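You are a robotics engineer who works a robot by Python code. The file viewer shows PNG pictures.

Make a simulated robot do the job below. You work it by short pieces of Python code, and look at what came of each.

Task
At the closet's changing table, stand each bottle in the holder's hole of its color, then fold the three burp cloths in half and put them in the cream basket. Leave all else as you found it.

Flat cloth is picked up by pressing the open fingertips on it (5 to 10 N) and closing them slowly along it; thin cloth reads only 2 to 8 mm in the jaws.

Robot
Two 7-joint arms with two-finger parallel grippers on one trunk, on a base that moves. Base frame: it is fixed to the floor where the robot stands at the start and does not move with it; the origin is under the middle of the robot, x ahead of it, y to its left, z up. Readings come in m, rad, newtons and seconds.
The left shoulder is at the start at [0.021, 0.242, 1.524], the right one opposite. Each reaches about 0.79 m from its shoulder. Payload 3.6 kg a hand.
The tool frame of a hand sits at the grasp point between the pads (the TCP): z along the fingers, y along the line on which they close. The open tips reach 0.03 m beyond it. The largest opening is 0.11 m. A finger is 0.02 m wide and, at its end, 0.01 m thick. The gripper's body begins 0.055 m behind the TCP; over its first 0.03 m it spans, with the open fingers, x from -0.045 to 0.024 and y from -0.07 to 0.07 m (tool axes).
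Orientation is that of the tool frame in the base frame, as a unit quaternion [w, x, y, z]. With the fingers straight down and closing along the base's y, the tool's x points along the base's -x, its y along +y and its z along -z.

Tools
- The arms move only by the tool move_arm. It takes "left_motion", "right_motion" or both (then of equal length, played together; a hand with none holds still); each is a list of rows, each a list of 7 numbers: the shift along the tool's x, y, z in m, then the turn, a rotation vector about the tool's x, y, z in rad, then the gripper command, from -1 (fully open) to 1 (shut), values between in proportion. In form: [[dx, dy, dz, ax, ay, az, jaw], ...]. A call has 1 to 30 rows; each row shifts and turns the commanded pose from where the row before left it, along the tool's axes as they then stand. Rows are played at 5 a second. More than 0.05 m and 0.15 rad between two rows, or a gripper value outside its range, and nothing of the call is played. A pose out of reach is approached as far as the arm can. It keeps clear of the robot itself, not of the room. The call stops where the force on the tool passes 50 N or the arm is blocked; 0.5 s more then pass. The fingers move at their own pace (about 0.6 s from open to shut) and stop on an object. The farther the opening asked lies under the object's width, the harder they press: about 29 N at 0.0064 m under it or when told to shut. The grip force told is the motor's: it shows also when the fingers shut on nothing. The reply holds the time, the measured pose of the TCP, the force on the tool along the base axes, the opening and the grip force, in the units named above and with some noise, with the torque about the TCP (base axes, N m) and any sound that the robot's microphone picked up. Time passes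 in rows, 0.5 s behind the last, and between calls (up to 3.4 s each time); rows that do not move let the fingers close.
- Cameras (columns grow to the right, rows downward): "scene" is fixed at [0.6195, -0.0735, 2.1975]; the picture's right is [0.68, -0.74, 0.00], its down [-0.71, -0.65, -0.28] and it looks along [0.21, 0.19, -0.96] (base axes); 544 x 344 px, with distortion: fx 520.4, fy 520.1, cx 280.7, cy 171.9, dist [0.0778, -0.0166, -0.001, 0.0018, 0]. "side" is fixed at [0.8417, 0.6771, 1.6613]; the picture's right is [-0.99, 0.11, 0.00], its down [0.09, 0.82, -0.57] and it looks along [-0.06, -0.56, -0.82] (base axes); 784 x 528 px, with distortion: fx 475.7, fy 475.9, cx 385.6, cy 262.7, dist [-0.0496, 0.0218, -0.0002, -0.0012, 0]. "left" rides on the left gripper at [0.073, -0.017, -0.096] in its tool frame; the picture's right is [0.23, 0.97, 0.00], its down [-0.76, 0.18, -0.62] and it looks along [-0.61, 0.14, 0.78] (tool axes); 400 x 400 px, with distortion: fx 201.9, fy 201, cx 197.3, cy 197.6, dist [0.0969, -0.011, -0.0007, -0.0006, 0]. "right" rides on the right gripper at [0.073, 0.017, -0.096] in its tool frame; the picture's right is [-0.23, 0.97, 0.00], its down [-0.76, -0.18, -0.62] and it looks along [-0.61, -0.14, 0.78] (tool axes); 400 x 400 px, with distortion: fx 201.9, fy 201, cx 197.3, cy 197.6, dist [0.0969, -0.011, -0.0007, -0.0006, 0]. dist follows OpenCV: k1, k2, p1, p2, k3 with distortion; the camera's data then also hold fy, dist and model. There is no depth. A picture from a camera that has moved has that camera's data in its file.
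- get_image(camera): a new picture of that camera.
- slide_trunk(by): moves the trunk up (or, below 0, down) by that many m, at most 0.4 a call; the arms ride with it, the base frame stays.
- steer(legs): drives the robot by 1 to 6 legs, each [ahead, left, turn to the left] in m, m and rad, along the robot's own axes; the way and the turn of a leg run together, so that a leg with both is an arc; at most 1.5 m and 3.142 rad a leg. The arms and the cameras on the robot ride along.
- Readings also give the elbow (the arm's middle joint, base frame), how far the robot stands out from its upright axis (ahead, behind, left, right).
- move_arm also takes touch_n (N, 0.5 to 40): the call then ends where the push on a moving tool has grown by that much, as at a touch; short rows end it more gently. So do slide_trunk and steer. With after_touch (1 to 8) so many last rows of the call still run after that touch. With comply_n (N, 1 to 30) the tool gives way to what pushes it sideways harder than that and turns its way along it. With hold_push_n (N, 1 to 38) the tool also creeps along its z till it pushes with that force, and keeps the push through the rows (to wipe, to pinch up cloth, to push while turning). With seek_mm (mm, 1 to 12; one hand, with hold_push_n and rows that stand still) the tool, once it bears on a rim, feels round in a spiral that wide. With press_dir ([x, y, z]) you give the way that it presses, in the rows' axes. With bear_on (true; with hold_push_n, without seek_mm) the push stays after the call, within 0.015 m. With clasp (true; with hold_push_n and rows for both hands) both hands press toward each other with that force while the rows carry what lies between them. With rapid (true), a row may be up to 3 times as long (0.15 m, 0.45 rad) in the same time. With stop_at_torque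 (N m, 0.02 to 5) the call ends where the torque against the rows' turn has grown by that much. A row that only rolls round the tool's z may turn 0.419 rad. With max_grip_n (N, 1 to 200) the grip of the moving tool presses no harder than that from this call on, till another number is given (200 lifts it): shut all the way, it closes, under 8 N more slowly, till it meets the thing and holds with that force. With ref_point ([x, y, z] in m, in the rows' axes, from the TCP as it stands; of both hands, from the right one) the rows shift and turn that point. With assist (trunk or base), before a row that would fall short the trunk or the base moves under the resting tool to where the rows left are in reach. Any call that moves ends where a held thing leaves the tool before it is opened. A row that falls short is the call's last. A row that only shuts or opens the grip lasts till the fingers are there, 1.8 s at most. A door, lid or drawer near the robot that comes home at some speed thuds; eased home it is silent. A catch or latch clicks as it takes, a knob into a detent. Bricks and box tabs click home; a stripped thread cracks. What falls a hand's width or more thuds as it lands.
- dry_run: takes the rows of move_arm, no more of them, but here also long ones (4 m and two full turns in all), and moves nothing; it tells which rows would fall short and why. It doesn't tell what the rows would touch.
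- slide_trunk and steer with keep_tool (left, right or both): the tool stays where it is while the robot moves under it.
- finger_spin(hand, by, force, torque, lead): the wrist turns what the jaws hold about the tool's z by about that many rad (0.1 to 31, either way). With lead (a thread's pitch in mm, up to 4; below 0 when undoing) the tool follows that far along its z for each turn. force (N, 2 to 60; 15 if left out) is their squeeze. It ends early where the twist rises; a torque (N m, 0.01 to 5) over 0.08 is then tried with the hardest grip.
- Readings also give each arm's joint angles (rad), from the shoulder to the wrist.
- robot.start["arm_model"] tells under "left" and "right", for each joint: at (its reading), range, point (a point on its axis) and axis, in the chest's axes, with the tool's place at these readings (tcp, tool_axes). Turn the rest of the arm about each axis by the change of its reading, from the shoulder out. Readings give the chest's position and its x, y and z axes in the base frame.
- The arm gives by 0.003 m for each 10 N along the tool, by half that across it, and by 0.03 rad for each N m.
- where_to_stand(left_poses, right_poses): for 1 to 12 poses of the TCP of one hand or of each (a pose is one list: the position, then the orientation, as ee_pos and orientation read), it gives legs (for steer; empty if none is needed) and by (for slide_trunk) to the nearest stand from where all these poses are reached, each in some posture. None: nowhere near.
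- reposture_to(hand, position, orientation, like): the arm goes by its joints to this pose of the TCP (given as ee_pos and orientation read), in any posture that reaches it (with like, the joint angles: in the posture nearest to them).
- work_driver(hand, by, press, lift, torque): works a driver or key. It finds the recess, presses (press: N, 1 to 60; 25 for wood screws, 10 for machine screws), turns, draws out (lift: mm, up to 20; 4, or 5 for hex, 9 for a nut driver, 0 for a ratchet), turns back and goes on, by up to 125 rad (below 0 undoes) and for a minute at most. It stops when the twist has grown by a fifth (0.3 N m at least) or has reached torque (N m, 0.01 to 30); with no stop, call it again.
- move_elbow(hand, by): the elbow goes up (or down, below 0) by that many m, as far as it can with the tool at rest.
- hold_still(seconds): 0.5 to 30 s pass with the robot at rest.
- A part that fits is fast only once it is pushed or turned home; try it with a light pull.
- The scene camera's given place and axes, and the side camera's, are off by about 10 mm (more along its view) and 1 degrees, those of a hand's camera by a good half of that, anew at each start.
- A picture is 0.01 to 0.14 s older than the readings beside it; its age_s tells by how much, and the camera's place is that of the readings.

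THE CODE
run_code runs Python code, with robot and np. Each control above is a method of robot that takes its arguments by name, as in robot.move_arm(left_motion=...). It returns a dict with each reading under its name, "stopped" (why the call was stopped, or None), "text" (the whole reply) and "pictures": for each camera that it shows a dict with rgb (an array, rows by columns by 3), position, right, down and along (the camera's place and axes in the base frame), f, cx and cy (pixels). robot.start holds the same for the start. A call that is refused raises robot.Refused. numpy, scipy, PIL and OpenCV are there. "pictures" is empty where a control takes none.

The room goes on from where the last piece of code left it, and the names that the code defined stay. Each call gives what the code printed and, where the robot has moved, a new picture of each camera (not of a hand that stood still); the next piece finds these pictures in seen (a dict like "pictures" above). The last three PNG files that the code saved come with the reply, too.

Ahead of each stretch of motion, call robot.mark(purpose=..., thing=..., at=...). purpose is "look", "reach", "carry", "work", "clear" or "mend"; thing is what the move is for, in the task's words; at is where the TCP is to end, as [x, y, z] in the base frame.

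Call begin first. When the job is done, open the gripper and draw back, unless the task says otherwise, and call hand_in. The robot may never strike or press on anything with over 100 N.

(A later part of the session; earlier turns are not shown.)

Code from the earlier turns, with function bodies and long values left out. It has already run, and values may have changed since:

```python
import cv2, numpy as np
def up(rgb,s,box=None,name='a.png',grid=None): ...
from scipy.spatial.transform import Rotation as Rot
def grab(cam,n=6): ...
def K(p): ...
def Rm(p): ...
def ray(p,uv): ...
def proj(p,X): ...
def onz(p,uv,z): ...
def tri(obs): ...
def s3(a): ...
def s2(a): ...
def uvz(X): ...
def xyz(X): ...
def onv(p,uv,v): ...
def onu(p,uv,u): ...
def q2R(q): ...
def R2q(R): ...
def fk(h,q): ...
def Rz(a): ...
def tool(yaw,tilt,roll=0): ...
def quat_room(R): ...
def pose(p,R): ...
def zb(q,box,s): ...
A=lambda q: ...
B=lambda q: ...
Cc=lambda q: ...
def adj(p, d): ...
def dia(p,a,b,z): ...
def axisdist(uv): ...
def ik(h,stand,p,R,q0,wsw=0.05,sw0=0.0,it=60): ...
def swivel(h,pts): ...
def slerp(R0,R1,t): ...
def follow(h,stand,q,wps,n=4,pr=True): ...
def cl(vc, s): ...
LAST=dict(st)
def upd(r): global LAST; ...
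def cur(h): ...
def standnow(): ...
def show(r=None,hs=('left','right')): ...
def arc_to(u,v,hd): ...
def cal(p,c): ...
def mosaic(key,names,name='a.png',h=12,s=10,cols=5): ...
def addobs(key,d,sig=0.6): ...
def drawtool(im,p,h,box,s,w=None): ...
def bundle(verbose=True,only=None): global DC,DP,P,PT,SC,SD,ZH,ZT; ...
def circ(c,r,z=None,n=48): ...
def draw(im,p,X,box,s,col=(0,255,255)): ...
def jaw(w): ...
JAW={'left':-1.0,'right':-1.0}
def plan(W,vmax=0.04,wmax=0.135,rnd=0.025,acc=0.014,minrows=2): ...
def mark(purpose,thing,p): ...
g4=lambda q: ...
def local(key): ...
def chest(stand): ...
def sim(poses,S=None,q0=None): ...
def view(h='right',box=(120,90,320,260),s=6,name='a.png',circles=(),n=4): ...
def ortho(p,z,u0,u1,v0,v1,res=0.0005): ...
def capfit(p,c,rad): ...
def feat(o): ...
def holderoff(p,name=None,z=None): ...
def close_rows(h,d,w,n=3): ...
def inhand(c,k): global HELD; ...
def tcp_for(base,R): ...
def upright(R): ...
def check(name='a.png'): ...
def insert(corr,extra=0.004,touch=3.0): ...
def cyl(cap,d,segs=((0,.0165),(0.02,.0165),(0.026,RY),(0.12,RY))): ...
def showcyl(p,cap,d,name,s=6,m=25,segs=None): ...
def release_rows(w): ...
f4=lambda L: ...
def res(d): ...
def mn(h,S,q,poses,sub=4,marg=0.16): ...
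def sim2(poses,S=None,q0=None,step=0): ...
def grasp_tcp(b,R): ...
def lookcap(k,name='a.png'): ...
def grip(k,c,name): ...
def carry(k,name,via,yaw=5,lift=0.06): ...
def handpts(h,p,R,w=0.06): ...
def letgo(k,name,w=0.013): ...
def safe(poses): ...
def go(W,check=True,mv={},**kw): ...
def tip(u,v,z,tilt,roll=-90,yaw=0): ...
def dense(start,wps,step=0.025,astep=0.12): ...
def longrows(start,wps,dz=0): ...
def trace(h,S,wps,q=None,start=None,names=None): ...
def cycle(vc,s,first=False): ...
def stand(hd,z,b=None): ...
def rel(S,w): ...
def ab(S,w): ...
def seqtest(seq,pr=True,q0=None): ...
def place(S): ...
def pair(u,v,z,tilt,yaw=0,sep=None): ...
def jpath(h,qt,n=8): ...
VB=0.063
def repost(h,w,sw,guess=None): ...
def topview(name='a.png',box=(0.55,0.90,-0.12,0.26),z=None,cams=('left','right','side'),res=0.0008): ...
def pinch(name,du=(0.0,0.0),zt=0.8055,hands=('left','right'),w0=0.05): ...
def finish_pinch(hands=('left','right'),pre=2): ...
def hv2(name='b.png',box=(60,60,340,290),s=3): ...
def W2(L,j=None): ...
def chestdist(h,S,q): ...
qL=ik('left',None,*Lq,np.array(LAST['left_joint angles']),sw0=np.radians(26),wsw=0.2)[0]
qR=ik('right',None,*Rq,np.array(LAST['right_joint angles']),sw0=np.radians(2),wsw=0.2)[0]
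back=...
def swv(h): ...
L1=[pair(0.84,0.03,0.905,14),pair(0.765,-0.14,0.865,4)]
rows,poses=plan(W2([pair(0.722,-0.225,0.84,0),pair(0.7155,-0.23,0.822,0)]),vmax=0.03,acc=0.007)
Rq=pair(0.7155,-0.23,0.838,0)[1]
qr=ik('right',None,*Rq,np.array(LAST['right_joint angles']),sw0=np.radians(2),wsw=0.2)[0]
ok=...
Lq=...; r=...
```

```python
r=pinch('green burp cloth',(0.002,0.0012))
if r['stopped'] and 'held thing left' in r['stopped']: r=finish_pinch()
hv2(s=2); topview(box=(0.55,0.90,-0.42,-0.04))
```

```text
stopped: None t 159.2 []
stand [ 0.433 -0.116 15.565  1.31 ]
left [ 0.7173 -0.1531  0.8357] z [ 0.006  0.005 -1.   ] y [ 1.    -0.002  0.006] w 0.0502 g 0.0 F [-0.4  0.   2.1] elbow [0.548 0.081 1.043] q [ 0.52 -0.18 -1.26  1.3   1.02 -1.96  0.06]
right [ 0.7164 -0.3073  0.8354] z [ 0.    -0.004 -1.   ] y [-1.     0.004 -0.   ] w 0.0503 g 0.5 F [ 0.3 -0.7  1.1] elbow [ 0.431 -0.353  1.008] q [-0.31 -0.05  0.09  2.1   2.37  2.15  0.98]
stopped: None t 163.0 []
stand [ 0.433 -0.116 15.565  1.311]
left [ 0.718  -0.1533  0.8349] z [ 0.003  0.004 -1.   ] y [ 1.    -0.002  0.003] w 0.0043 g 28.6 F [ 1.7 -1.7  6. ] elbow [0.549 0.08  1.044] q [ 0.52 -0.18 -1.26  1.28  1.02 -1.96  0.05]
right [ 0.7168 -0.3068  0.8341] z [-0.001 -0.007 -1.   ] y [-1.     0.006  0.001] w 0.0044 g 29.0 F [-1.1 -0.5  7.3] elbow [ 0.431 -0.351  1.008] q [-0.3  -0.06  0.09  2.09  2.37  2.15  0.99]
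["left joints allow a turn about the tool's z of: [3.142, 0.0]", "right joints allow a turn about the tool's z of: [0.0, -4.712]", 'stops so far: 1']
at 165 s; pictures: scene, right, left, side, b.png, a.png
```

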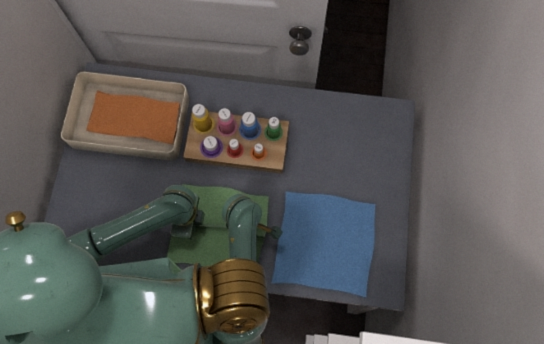

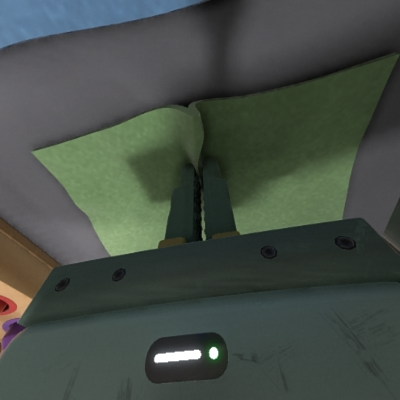

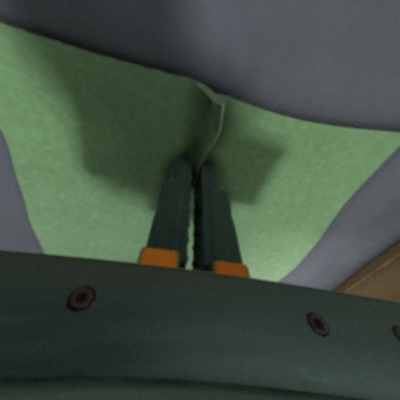

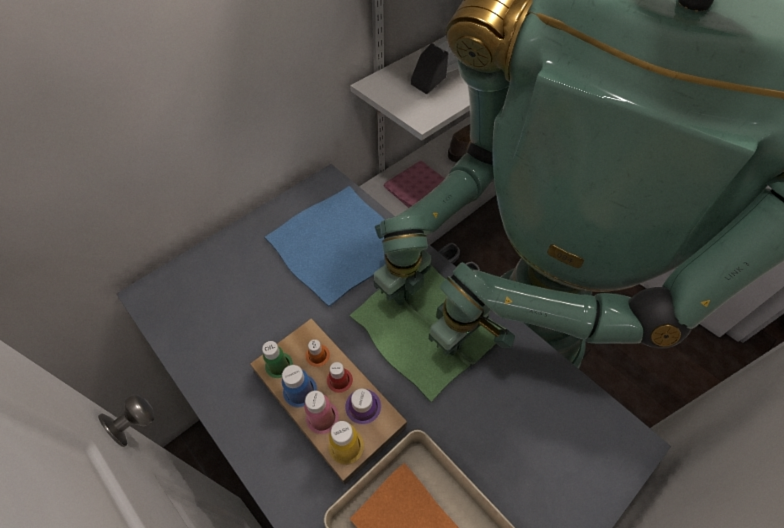

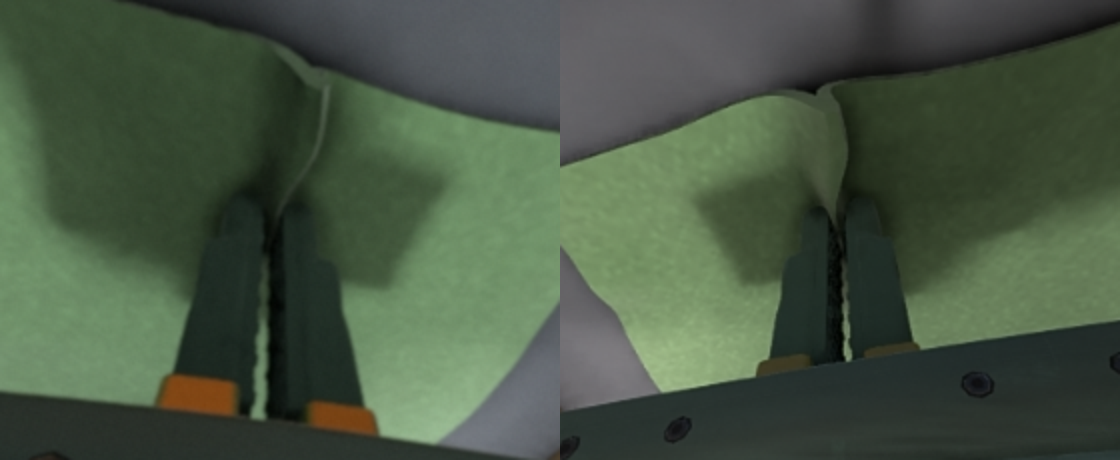

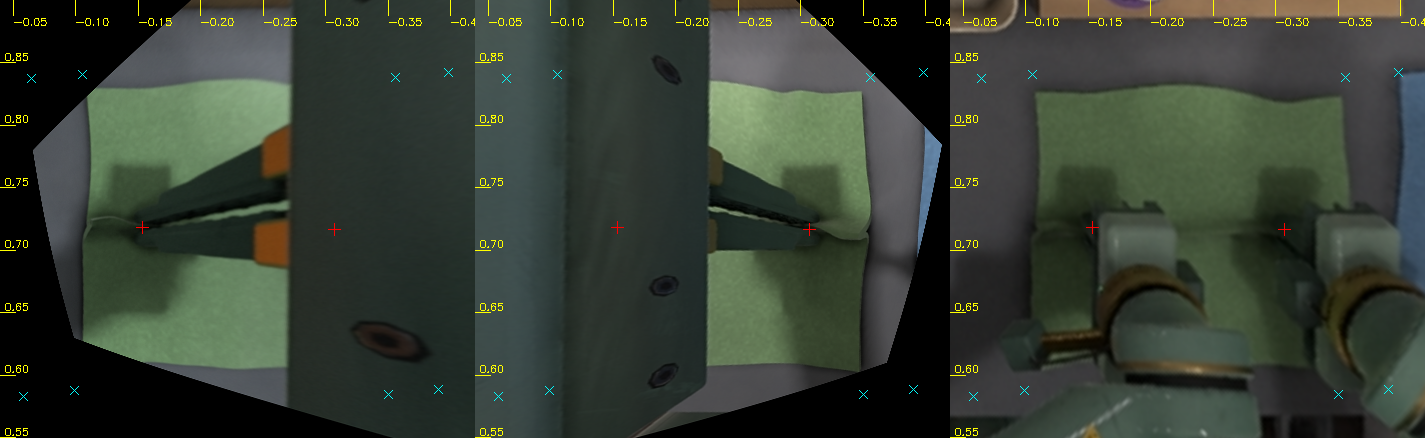

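```python
SEP=0.0762
A1=[pair(0.73,-0.228,0.858,5),pair(0.785,-0.205,0.92,15),pair(0.84,-0.10,0.965,27)]
rows,poses=plan(W2(A1),vmax=0.025,acc=0.006); qq=sim2(poses); print(robot.dry_run(left_motion=rows['left'],right_motion=rows['right'])['text'])
for sw in(0,5,10):
    q=ik('left',None,*A1[-1][0],qq['left'],sw0=np.radians(sw),wsw=0.2)[0]; print(sw,'chest',chestdist('left',None,q).round(3),q.round(2))
    trace('left',None,[b[0] for b in [pair(0.855,-0.02,0.985,33),pair(0.89,0.04,0.995,38),pair(0.96,VB,0.997,45),pair(1.04,VB,0.99,50)]],q=q)
```

```text
left 14 rows e 0.0001 sw 29.0 41.0 elbow min [0.549 0.081 1.044] max [0.575 0.195 1.068] q end [ 0.7   0.15 -1.07  1.85  1.01 -2.09  0.03]
right 14 rows e 0.0000 sw -5.0 3.0 elbow min [ 0.432 -0.368  0.997] max [ 0.531 -0.295  1.008] q end [ 0.06 -0.11 -0.32  2.23  1.93  2.32  1.11]
every row is in reach
0 chest 0.205 [ 0.3  -0.22 -0.61  1.85  0.53 -2.13 -0.54]
l 1 e 0.000 sw    6 elbow [0.498 0.121 1.016] v range 0.079 0.121 q [ 0.32 -0.05 -0.49  1.97  0.64 -2.05 -0.66]
l 2 e 0.000 sw   13 elbow [0.509 0.168 1.024] v range 0.137 0.168 q [ 0.4   0.08 -0.4   1.92  0.69 -1.87 -0.78]
l 3 e 0.000 sw   19 elbow [0.541 0.191 1.045] v range 0.178 0.191 q [ 0.53  0.12 -0.43  1.68  0.61 -1.52 -0.91]
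l 4 e 0.000 sw   22 elbow [0.59  0.185 1.079] v range 0.185 0.19 q [ 0.72  0.07 -0.49  1.29  0.49 -1.16 -1.03]
5 chest 0.224 [ 0.34 -0.17 -0.66  1.85  0.6  -2.15 -0.46]
l 1 e 0.000 sw   12 elbow [0.503 0.142 1.019] v range 0.098 0.142 q [ 0.36  0.01 -0.54  1.97  0.69 -2.06 -0.58]
l 2 e 0.000 sw   19 elbow [0.511 0.189 1.029] v range 0.159 0.189 q [ 0.43  0.15 -0.47  1.92  0.73 -1.86 -0.71]
l 3 e 0.000 sw   23 elbow [0.542 0.207 1.05 ] v range 0.197 0.207 q [ 0.56  0.17 -0.49  1.68  0.63 -1.51 -0.85]
l 4 e 0.000 sw   26 elbow [0.592 0.195 1.083] v range 0.195 0.205 q [ 0.74  0.1  -0.55  1.29  0.52 -1.15 -0.98]
10 chest 0.242 [ 0.38 -0.11 -0.71  1.85  0.67 -2.16 -0.38]
l 1 e 0.000 sw   17 elbow [0.509 0.162 1.023] v range 0.116 0.162 q [ 0.4   0.07 -0.6   1.97  0.75 -2.05 -0.5 ]
l 2 e 0.000 sw   24 elbow [0.514 0.209 1.036] v range 0.179 0.209 q [ 0.46  0.21 -0.53  1.92  0.77 -1.84 -0.64]
l 3 e 0.000 sw   28 elbow [0.544 0.221 1.056] v range 0.214 0.221 q [ 0.59  0.22 -0.55  1.68  0.66 -1.49 -0.8 ]
l 4 e 0.000 sw   30 elbow [0.593 0.205 1.087] v range 0.205 0.218 q [ 0.76  0.13 -0.61  1.29  0.54 -1.14 -0.93]
at 169 s; pictures: scene, side
```

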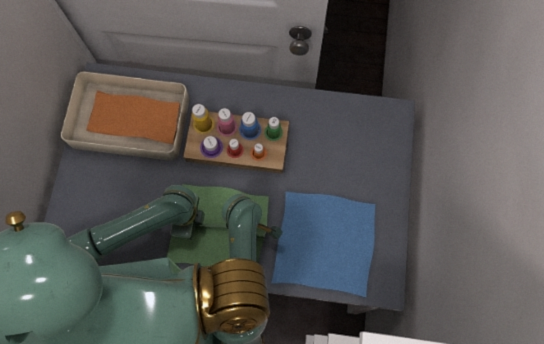

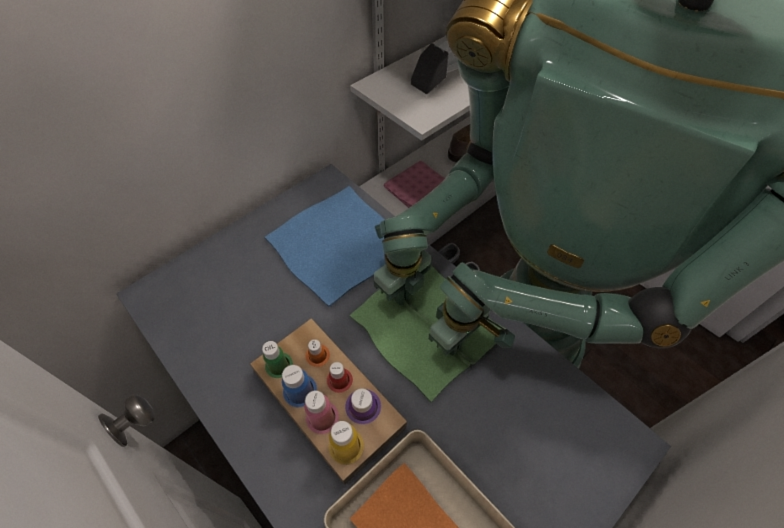

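```python
A1=[pair(0.73,-0.228,0.858,5),pair(0.785,-0.205,0.92,15),pair(0.835,-0.125,0.962,26)]
mark('work','green burp cloth',A1[-1][1][0])
r=go(W2(A1),vmax=0.025,acc=0.006); print(swv('left'),swv('right'))
if not r['stopped']:
    mark('carry','green burp cloth',pair(0.966,VB,0.835,26)[1][0])
    r=upd(robot.move_elbow(hand='left',by=-0.06)); show(r); print(swv('left'))
    trace('left',None,[b[0] for b in [pair(0.855,-0.02,0.985,33),pair(0.89,0.04,0.995,38),pair(0.96,VB,0.997,45),pair(1.04,VB,0.99,50)]])
```

```text
left elbow v max 0.174 e 0.0001
right elbow to shelf 0.127 e 0.0000
stopped: None t 172.3 []
stand [ 0.434 -0.116 15.565  1.31 ]
left [ 0.8214 -0.0486  0.9856] z [ 0.433  0.004 -0.902] y [0.902 0.003 0.433] w 0.0042 g 29.2 F [-0.7 -1.3  0.6] elbow [0.577 0.173 1.065] q [ 0.69  0.08 -1.09  1.8   1.   -2.13  0.07]
right [ 0.8219 -0.201   0.9868] z [ 0.438  0.004 -0.899] y [-0.899 -0.    -0.438] w 0.0043 g 29.1 F [ 0.   0.4 -0.7] elbow [ 0.528 -0.319  0.997] q [ 0.03 -0.04 -0.27  2.28  1.99  2.35  1.09]
 err [-0.0004  0.0002 -0.0034] [0.002 0.006 0.004]
 err [ 0.      0.0002 -0.0022] [0.004 0.    0.002]
38.95792098055703 -2.091784260443679
stopped: None t 173.4 []
stand [ 0.434 -0.116 15.565  1.31 ]
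left [ 0.8217 -0.0477  0.9859] z [ 0.435  0.002 -0.9  ] y [0.9   0.    0.435] w 0.0043 g 29.1 F [-0.7 -1.   1. ] elbow [0.529 0.105 1.029] q [ 0.43 -0.11 -0.81  1.81  0.73 -2.19 -0.24]
right [ 0.8214 -0.201   0.9873] z [ 0.438  0.004 -0.899] y [-0.899 -0.    -0.438] w 0.0043 g 29.2 F [-0.1  0.9 -0.1] elbow [ 0.528 -0.319  0.997] q [ 0.03 -0.04 -0.27  2.29  1.99  2.35  1.09]
14.480641062780453
l 1 e 0.000 sw   23 elbow [0.517 0.186 1.03 ] v range 0.121 0.186 q [ 0.45  0.15 -0.67  1.98  0.81 -2.05 -0.4 ]
l 2 e 0.000 sw   30 elbow [0.519 0.231 1.045] v range 0.203 0.231 q [ 0.51  0.28 -0.6   1.92  0.81 -1.82 -0.56]
l 3 e 0.000 sw   33 elbow [0.547 0.238 1.064] v range 0.235 0.238 q [ 0.62  0.28 -0.62  1.68  0.69 -1.47 -0.73]
l 4 e 0.000 sw   34 elbow [0.595 0.216 1.092] v range 0.216 0.233 q [ 0.79  0.17 -0.68  1.29  0.56 -1.13 -0.87]
at 173 s; pictures: scene, right, left, side
```

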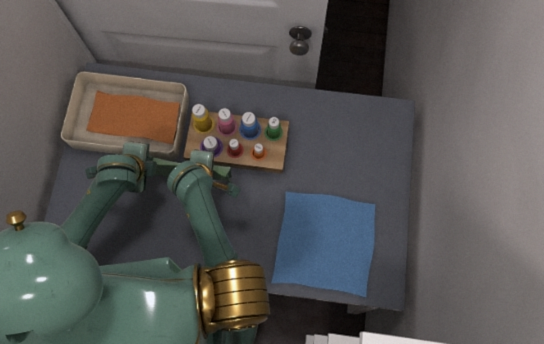

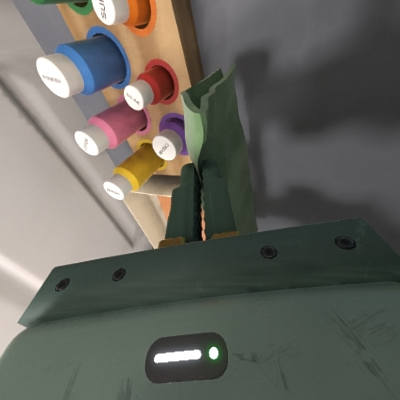

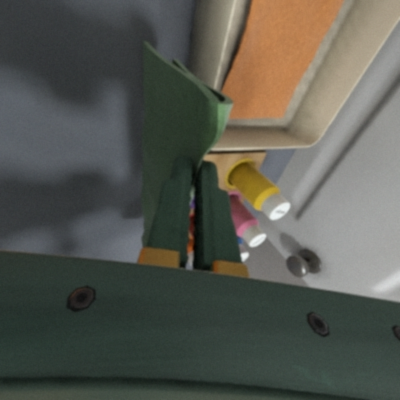

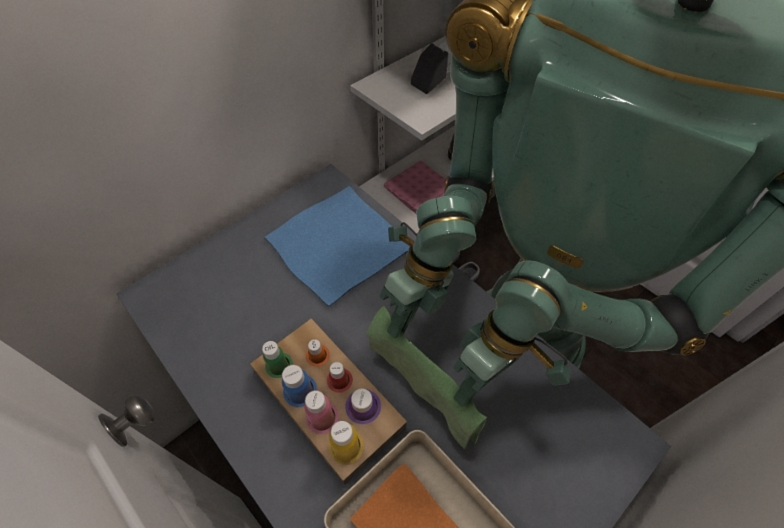

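```python
A2=[pair(0.853,-0.032,0.985,33)]
rows,poses=plan(W2(A2),vmax=0.025,acc=0.007); qq=sim2(poses)
c,Rc=chest(None)
for sw in(0,-4,-8):
    q=ik('left',None,*A2[-1][0],qq['left'],sw0=np.radians(sw),wsw=0.2)[0]; print(sw,'chest',chestdist('left',None,q).round(3),q.round(2))
    t,T,_,_=fk('left',(q+qq['left'])/2); print(' mid stray',(Rc@t+c+0.03*(Rc@T)[:,2])-(A2[-1][0][0]+0.03*A2[-1][0][1][:,2]),np.degrees(np.linalg.norm(Rot.from_matrix((Rc@T).T@A2[-1][0][1]).as_rotvec())).round(1))
    trace('left',None,[b[0] for b in [pair(0.885,0.045,0.995,38),pair(0.96,VB,0.997,45),pair(1.05,VB,0.99,50)]],q=q)
```

```text
left 7 rows e 0.0001 sw 15.0 23.0 elbow min [0.519 0.11  1.027] max [0.529 0.178 1.029] q end [ 0.45  0.12 -0.69  1.98  0.79 -2.06 -0.38]
right 7 rows e 0.0001 sw -6.0 -3.0 elbow min [ 0.529 -0.315  0.997] max [ 0.547 -0.26   1.008] q end [ 0.14 -0.19 -0.49  2.1   1.84  2.22  1.29]
0 chest 0.225 [ 0.28 -0.14 -0.46  1.98  0.55 -2.05 -0.73]
 mid stray [ 0.0039 -0.0043  0.005 ] 1.2
l 1 e 0.000 sw    7 elbow [0.503 0.148 1.018] v range 0.106 0.148 q [ 0.36  0.01 -0.33  1.94  0.66 -1.89 -0.86]
l 2 e 0.000 sw   13 elbow [0.54  0.173 1.039] v range 0.158 0.173 q [ 0.51  0.06 -0.36  1.68  0.57 -1.54 -0.98]
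l 3 e 0.000 sw   17 elbow [0.598 0.172 1.081] v range 0.172 0.174 q [ 0.73  0.01 -0.43  1.23  0.46 -1.15 -1.09]
-4 chest 0.209 [ 0.25 -0.19 -0.42  1.98  0.5  -2.04 -0.8 ]
 mid stray [ 0.0054 -0.0057  0.007 ] 1.6
l 1 e 0.000 sw    3 elbow [0.503 0.131 1.017] v range 0.089 0.131 q [ 0.34 -0.04 -0.28  1.94  0.62 -1.89 -0.93]
l 2 e 0.000 sw   10 elbow [0.54  0.16  1.037] v range 0.142 0.16 q [ 0.49  0.02 -0.31  1.68  0.55 -1.55 -1.03]
l 3 e 0.000 sw   14 elbow [0.598 0.163 1.079] v range 0.162 0.164 q [ 0.72 -0.02 -0.38  1.23  0.44 -1.15 -1.13]
-8 chest 0.193 [ 0.23 -0.24 -0.39  1.98  0.45 -2.02 -0.87]
 mid stray [ 0.0071 -0.0072  0.0093] 2.1
l 1 e 0.000 sw   -1 elbow [0.503 0.114 1.017] v range 0.073 0.114 q [ 0.32 -0.1  -0.24  1.94  0.59 -1.89 -0.99]
l 2 e 0.000 sw    6 elbow [0.54  0.146 1.035] v range 0.126 0.146 q [ 0.48 -0.03 -0.27  1.68  0.52 -1.55 -1.08]
l 3 e 0.000 sw   10 elbow [0.598 0.155 1.077] v range 0.149 0.155 q [ 0.71 -0.05 -0.33  1.23  0.42 -1.16 -1.17]
at 173 s; pictures: none, as the robot has not moved
```

```python
def tuck():
    for sw in(0,3,6):
        try: return repost('left',cur('left'),sw)
        except robot.Refused as e: print(sw,e)
def into_basket(dz):
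    A3=[pair(0.885,0.048,0.997,38),pair(0.96,VB+0.003,0.997,45),pair(1.04,VB+0.003,0.99,51),pair(1.064,VB+0.003,0.93+dz,52)]
    return go(W2(A3),vmax=0.025,acc=0.006)
r=go(W2(A2),vmax=0.025,acc=0.007)
if not r['stopped']:
    r=tuck()
    if r and not r['stopped']:
        r=into_basket(0.004)
        hv2(box=(0,0,400,300),s=2)
        pl=cal(grab('left',1),'left');pr=cal(grab('right',1),'right')
```

```text
left elbow v max 0.178 e 0.0001
right elbow to shelf 0.188 e 0.0001
stopped: None t 175.2 []
stand [ 0.434 -0.116 15.565  1.31 ]
left [0.836  0.0443 1.0095] z [ 0.541  0.    -0.841] y [0.841 0.002 0.541] w 0.0042 g 29.5 F [-0.6 -1.2  1.1] elbow [0.518 0.178 1.029] q [ 0.45  0.12 -0.7   1.98  0.8  -2.07 -0.38]
right [ 0.8364 -0.1084  1.01  ] z [ 0.544  0.    -0.839] y [-0.839 -0.003 -0.544] w 0.0043 g 28.9 F [ 0.1  0.5 -0.1] elbow [ 0.572 -0.285  1.006] q [ 0.21 -0.09 -0.56  2.1   1.86  2.33  1.34]
 err [-0.0006  0.0001 -0.0007] [-0.     0.004  0.002]
 err [-0.0002 -0.0002 -0.0002] [-0.002  0.001  0.003]
0 it found no way there; nothing moved
stopped: None t 176.7 []
stand [ 0.434 -0.116 15.565  1.31 ]
left [0.8367 0.0442 1.0089] z [ 0.539 -0.004 -0.842] y [ 0.842 -0.     0.539] w 0.0043 g 28.5 F [-0.4 -1.1  1.4] elbow [0.496 0.105 1.015] q [ 0.3  -0.1  -0.49  1.97  0.6  -2.06 -0.68]
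 wanted q [ 0.3  -0.1  -0.49  1.98  0.59 -2.07 -0.67]
left elbow v max 0.184 e 0.0000
right elbow to shelf 0.234 e 0.0000
stopped: None t 180.5 []
stand [ 0.434 -0.116 15.565  1.31 ]
left [1.0402 0.1431 0.9536] z [ 0.79  -0.    -0.614] y [ 0.614 -0.001  0.79 ] w 0.0042 g 28.9 F [-0.7 -3.3  1.5] elbow [0.602 0.177 1.087] q [ 0.76  0.03 -0.53  1.    0.39 -0.83 -1.13]
right [ 1.0408 -0.01    0.953 ] z [ 0.79   0.002 -0.613] y [-0.613  0.005 -0.79 ] w 0.0043 g 28.5 F [-0.1  2.2  0.2] elbow [ 0.69 -0.22  1.08] q [ 0.7  -0.19 -0.55  1.    2.25  1.24  2.24]
 err [-0.0001  0.0009  0.0011] [ 0.    -0.003 -0.001]
 err [0.0004 0.0002 0.0005] [ 0.005 -0.003 -0.001]
at 182 s; pictures: scene, right, left, side, b.png
```

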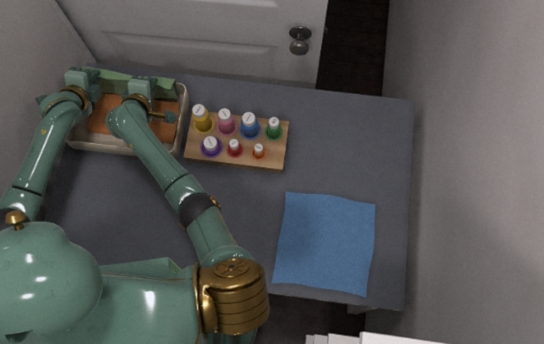

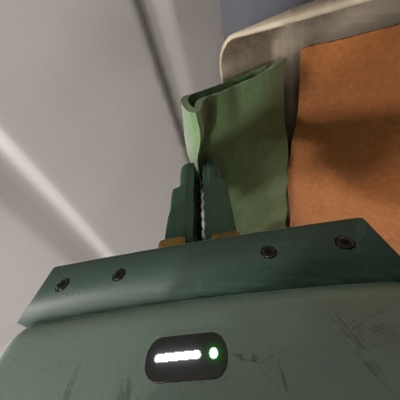

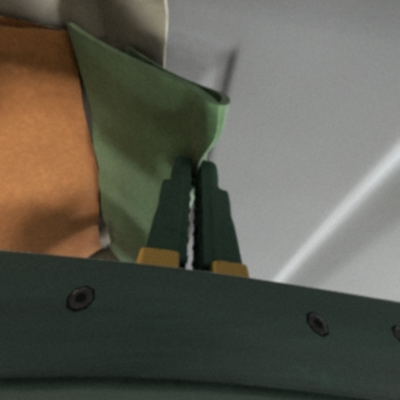

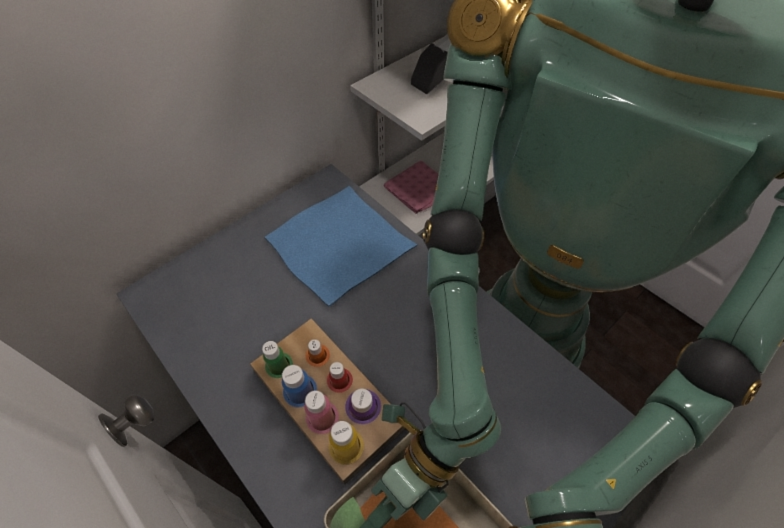

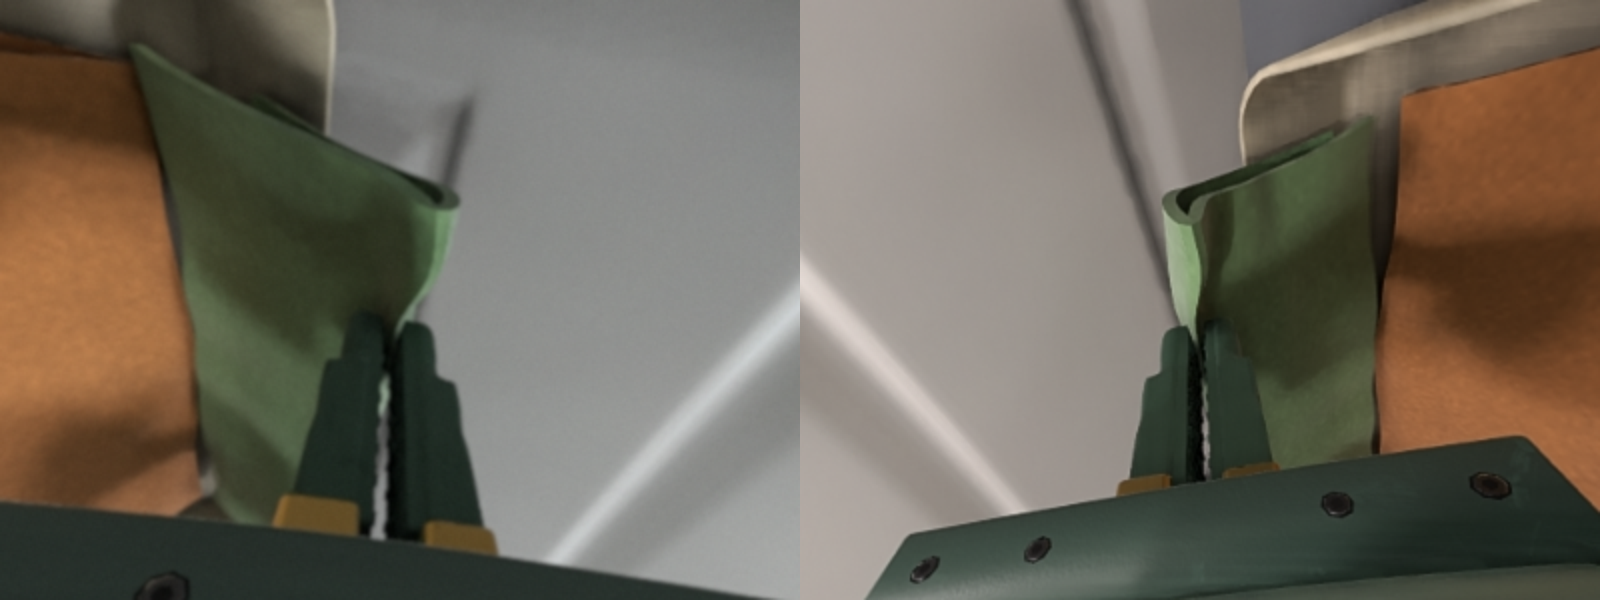

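```python
def lay(dz):
    L1=[pair(1.058,VB+0.003,0.912+dz,52),pair(1.024,VB+0.003,0.888+dz,44),pair(0.962,VB+0.003,0.828+dz,27)]
    return go(W2(L1),vmax=0.016,acc=0.005,rnd=0.008,wmax=0.08)
r=lay(0.005)
hv2(box=(0,0,400,300),s=2)
```

```text
left elbow v max 0.177 e 0.0001
right elbow to shelf 0.334 e 0.0001
stopped: None t 184.1 []
stand [ 0.434 -0.116 15.565  1.31 ]
left [0.9484 0.1421 0.8594] z [ 0.459  0.004 -0.889] y [ 0.889 -0.003  0.459] w 0.0042 g 29.4 F [-0.2 -2.2  1. ] elbow [0.574 0.172 1.062] q [ 0.64  0.04 -0.5   1.04  0.58 -1.27 -1.06]
right [ 0.9483 -0.0105  0.8595] z [ 0.457 -0.005 -0.889] y [-0.889 -0.004 -0.457] w 0.0042 g 28.7 F [ 0.   1.4 -0.2] elbow [ 0.663 -0.219  1.062] q [ 0.59 -0.22 -0.52  0.99  2.44  1.47  2.03]
 err [-0.     -0.0001 -0.0003] [ 0.005 -0.005 -0.001]
 err [-0.0001 -0.0003 -0.0002] [-0.006 -0.004  0.001]
at 184 s; pictures: scene, right, left, side, b.png
```

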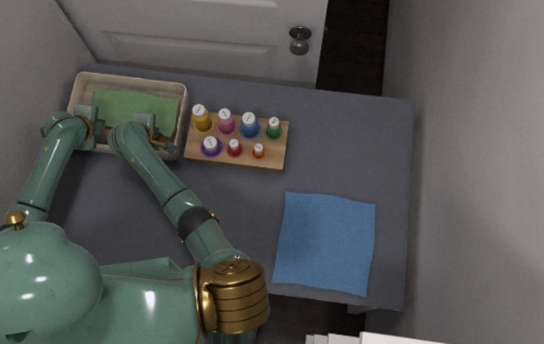

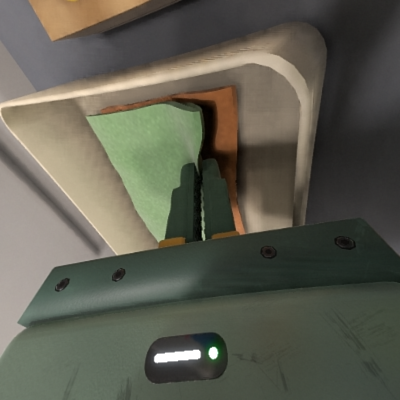

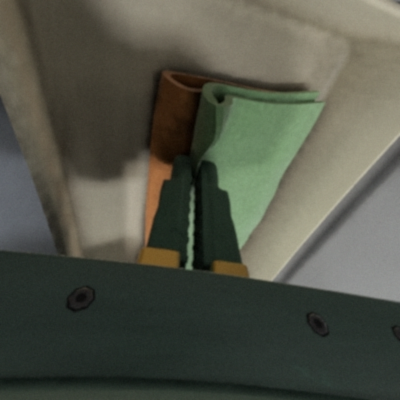

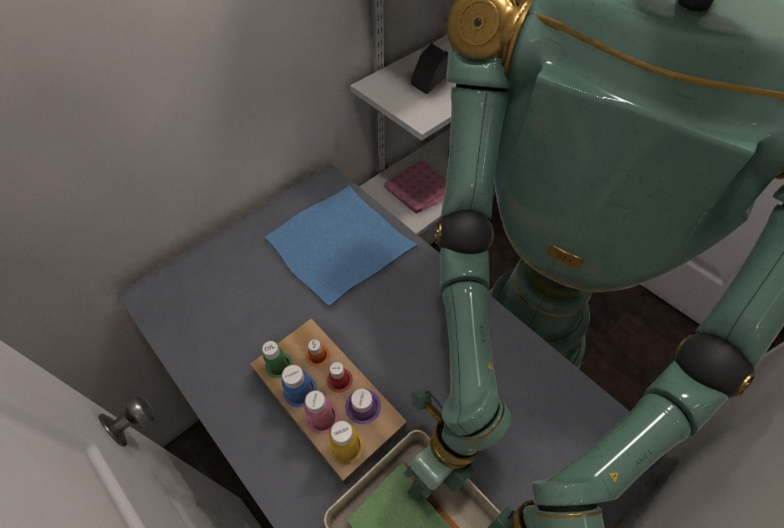

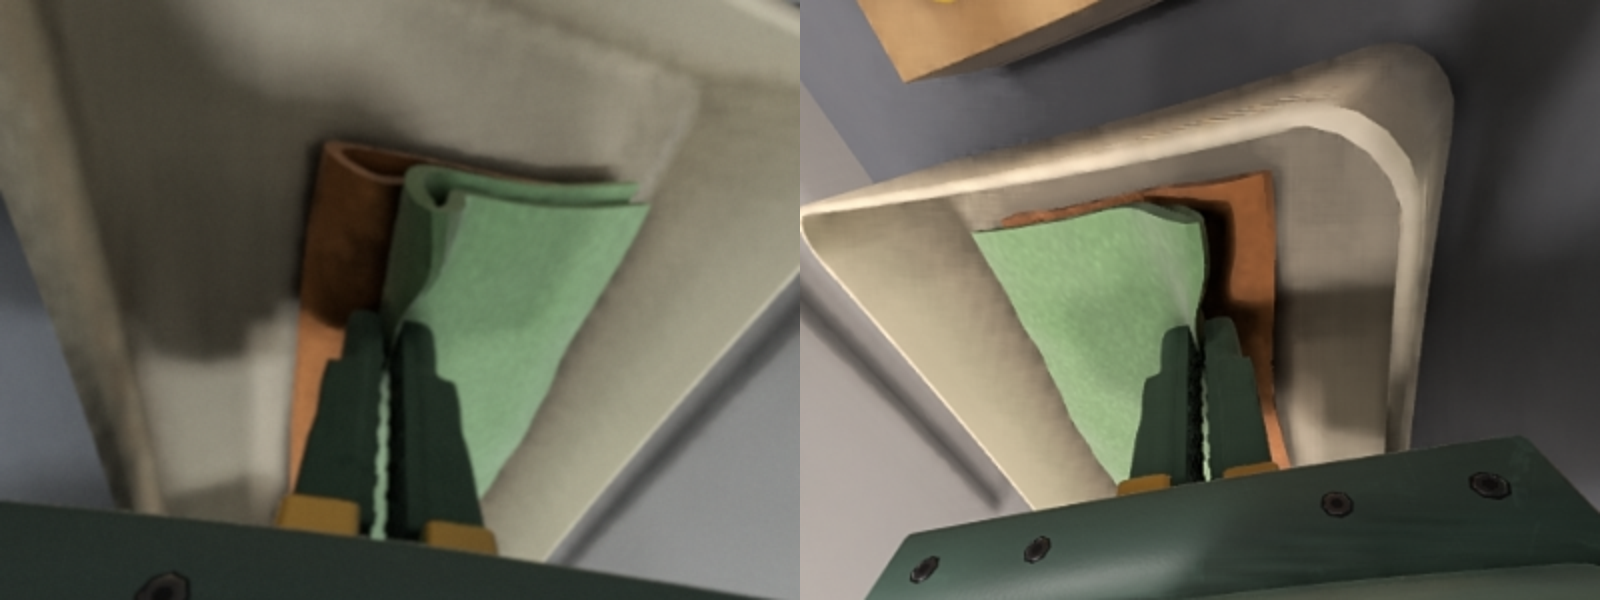

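```python
def release(name,dz):
    mark('clear',name,pair(0.93,VB,0.90,20)[1][0])
    upd(robot.move_arm(left_motion=[[0,0,0,0,0,0,jaw(0.018)]],right_motion=[[0,0,0,0,0,0,jaw(0.018)]])); JAW['left']=JAW['right']=jaw(0.018)
    L1=[pair(0.940,VB+0.003,0.829+dz,17),pair(0.934,VB+0.003,0.85+dz,15),pair(0.925,VB,0.90,18)]
    return go(W2(L1),vmax=0.02,acc=0.006,rnd=0.008,wmax=0.08)
r=release('green burp cloth',0.006)
hv2(box=(0,0,400,300),s=2)
print(swv('left'),swv('right'))
```

```text
left elbow v max 0.171 e 0.0001
right elbow to shelf 0.327 e 0.0001
stopped: None t 187.6 []
stand [ 0.434 -0.116 15.565  1.31 ]
left [0.9159 0.1395 0.9286] z [ 0.31  -0.002 -0.951] y [0.951 0.004 0.31 ] w 0.0182 g 0.0 F [ 0.4 -0.3  1. ] elbow [0.572 0.16  1.058] q [ 0.61 -0.01 -0.35  1.33  0.75 -1.86 -0.89]
right [ 0.9156 -0.0131  0.9282] z [ 0.309 -0.001 -0.951] y [-0.951  0.001 -0.309] w 0.0182 g 0.0 F [ 0.2 -0.3 -0.1] elbow [ 0.675 -0.234  1.062] q [ 0.62 -0.15 -0.6   1.29  2.43  2.    1.78]
 err [0.0002 0.0003 0.0001] [-0.003 -0.001  0.003]
 err [-0.0002  0.0001 -0.0003] [-0.001 -0.    -0.002]
11.843042455273824 13.612182706305177
at 188 s; pictures: scene, right, left, side, b.png
```

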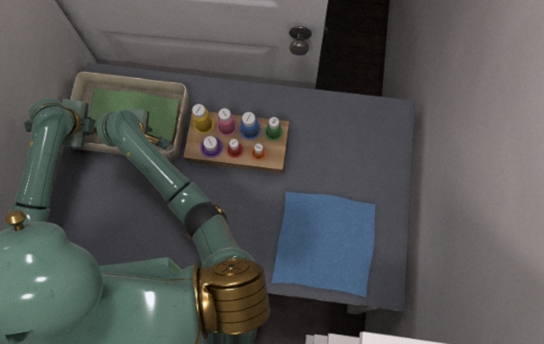

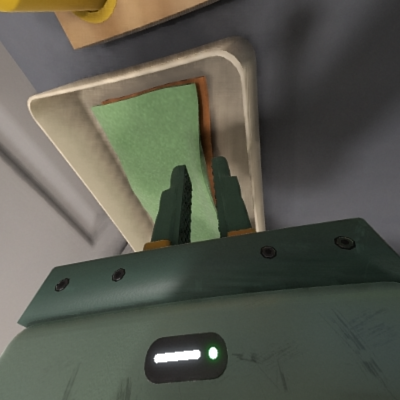

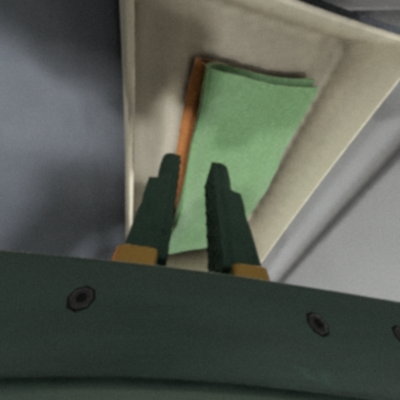

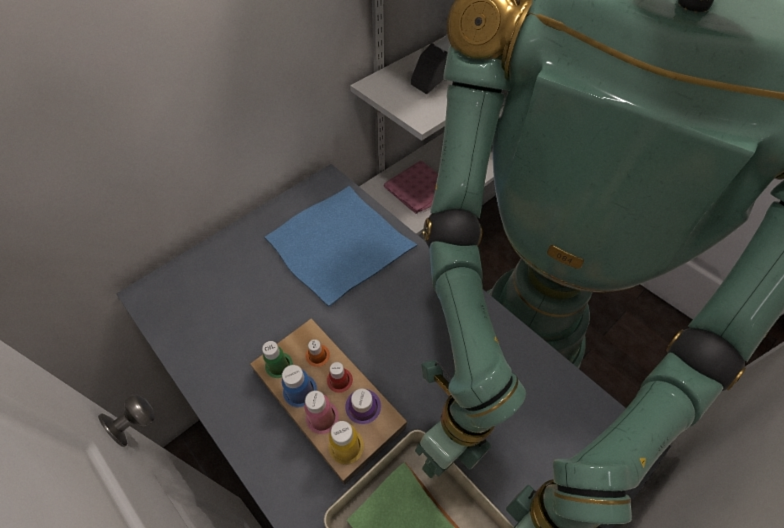

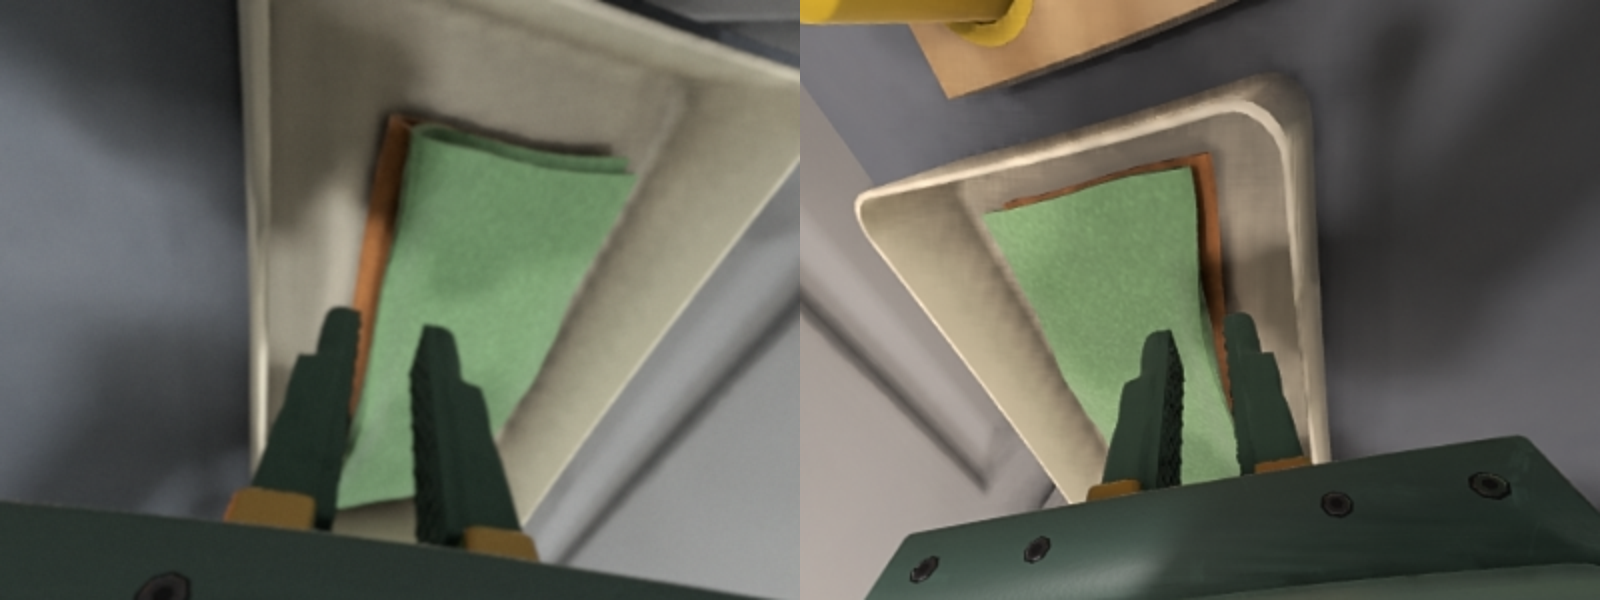

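```python
mark('reach','blue burp cloth',[0.717,-0.423,0.832])
W={'left':[(*tip(0.85,0.128,0.905,14,90),jaw(0.035)),(*tip(0.775,0.12,0.868,6,90),jaw(0.05))],'right':[(*tip(0.84,-0.05,0.905,14),jaw(0.045)),(*tip(0.785,-0.17,0.875,5),jaw(0.07))]}
r=go(W,vmax=0.04,acc=0.01); print(swv('left'),swv('right'))
Rq=tip(0.717,-0.423,0.836,0)
qr=ik('right',None,*Rq,np.array(LAST['right_joint angles']),sw0=np.radians(0),wsw=0.2)[0]; print(qr,chestdist('right',None,qr)); jpath('right',qr,6)
```

```text
left elbow v max 0.159 e 0.0000
right elbow to shelf 0.161 e 0.0000
stopped: None t 189.7 []
stand [ 0.434 -0.116 15.565  1.31 ]
left [0.7715 0.1195 0.8982] z [ 0.105  0.    -0.994] y [ 0.994 -0.001  0.105] w 0.0499 g 0.0 F [-0.1 -0.   0.8] elbow [0.473 0.121 1.007] q [ 0.23 -0.05 -0.27  1.78  0.87 -2.34 -0.69]
right [ 0.7828 -0.1701  0.904 ] z [ 0.088  0.003 -0.996] y [-0.996 -0.003 -0.088] w 0.0683 g 0.1 F [-0.1 -0.1 -0.3] elbow [ 0.606 -0.398  1.014] q [ 0.22  0.3  -0.61  2.01  2.5   2.43  1.61]
 err [-0.0004 -0.0005  0.0004] [ 0.    -0.001 -0.001]
 err [ 0.0004 -0.0001 -0.0009] [ 0.003 -0.001  0.003]
0.999428032435247 25.471057221152495
[-0.2216 -0.1495  0.5858  2.1711  2.2982  2.3565  0.367 ] 0.21266153754586842
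[ 0.782 -0.17   0.904] hand zmin 0.870 vmax -0.125 elbow [ 0.607 -0.399  1.014]
[ 0.804 -0.19   0.915] hand zmin 0.880 vmax -0.148 elbow [ 0.579 -0.384  1.004]
[ 0.815 -0.231  0.915] hand zmin 0.878 vmax -0.191 elbow [ 0.549 -0.37   0.998]
[ 0.807 -0.288  0.903] hand zmin 0.867 vmax -0.248 elbow [ 0.516 -0.357  0.996]
[ 0.776 -0.354  0.884] hand zmin 0.850 vmax -0.313 elbow [ 0.483 -0.345  0.997]
[ 0.717 -0.423  0.866] hand zmin 0.836 vmax -0.378 elbow [ 0.448 -0.331  1.003]
at 190 s; pictures: scene, right, left, side
```

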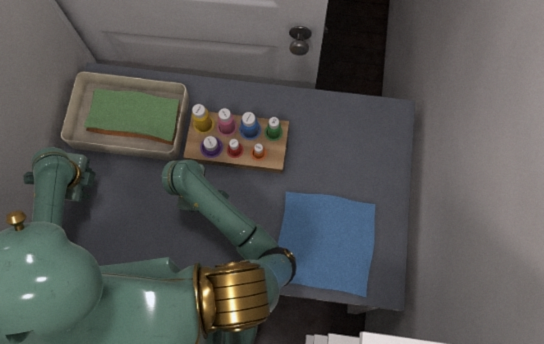

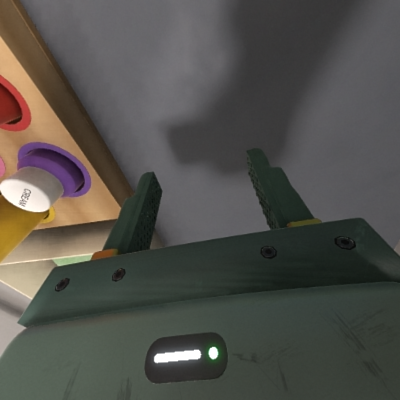

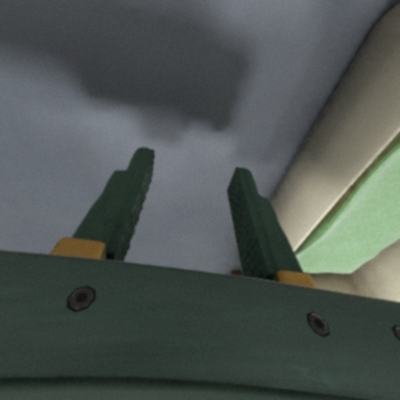

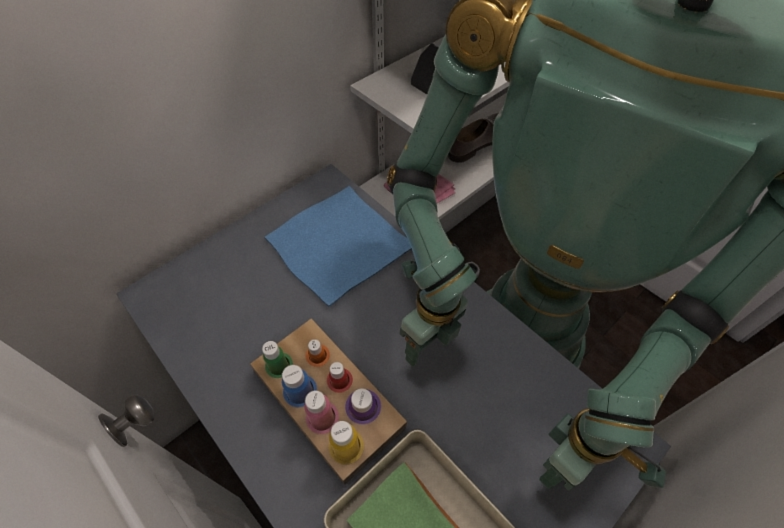

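```python
ok=False
for sw in(6,10,13):
    try: r=repost('right',Rq,sw,qr); ok=True; break
    except robot.Refused as e: print(sw,e)
if ok and not r['stopped']:
    r=go({'right':[(*tip(0.717,-0.423,0.8085,0),None)]},vmax=0.02,acc=0.006)
    topview(box=(0.55,0.90,-0.68,-0.30),cams=('right','side'))
    rows,poses=plan({'right':[(*tip(0.722,-0.03,0.8035,0),None)]},vmax=0.022,acc=0.005); sim2(poses); print(robot.dry_run(right_motion=rows['right'])['text'])
```

```text
6 it found no way there; nothing moved
stopped: None t 192.0 []
stand [ 0.434 -0.116 15.565  1.31 ]
right [ 0.7164 -0.4227  0.8656] z [-0.002  0.004 -1.   ] y [-1.    -0.001  0.002] w 0.0683 g 0.1 F [ 0.1 -0.1 -0.2] elbow [ 0.438 -0.363  1.006] q [-0.28 -0.06  0.52  2.17  2.4   2.34  0.5 ]
 wanted q [-0.3  -0.02  0.49  2.17  2.43  2.33  0.55]
right elbow to shelf 0.137 e 0.0000
stopped: None t 193.1 []
stand [ 0.433 -0.116 15.565  1.31 ]
right [ 0.7169 -0.4227  0.8389] z [-0.003 -0.004 -1.   ] y [-1.     0.     0.003] w 0.0683 g 0.0 F [ 0.1  0.2 -0.1] elbow [ 0.437 -0.356  1.007] q [-0.28 -0.08  0.51  2.08  2.48  2.18  0.58]
 err [-0.0001  0.0003  0.0004] [-0.004  0.003 -0.   ]
right 22 rows e 0.0000 sw -22.0 5.0 elbow min [ 0.43  -0.353  1.007] max [ 0.528 -0.244  1.013] q end [ 0.1  -0.25 -0.55  1.54  2.22  2.11  1.66]
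every row is in reach
at 193 s; pictures: scene, right, side, a.png
```

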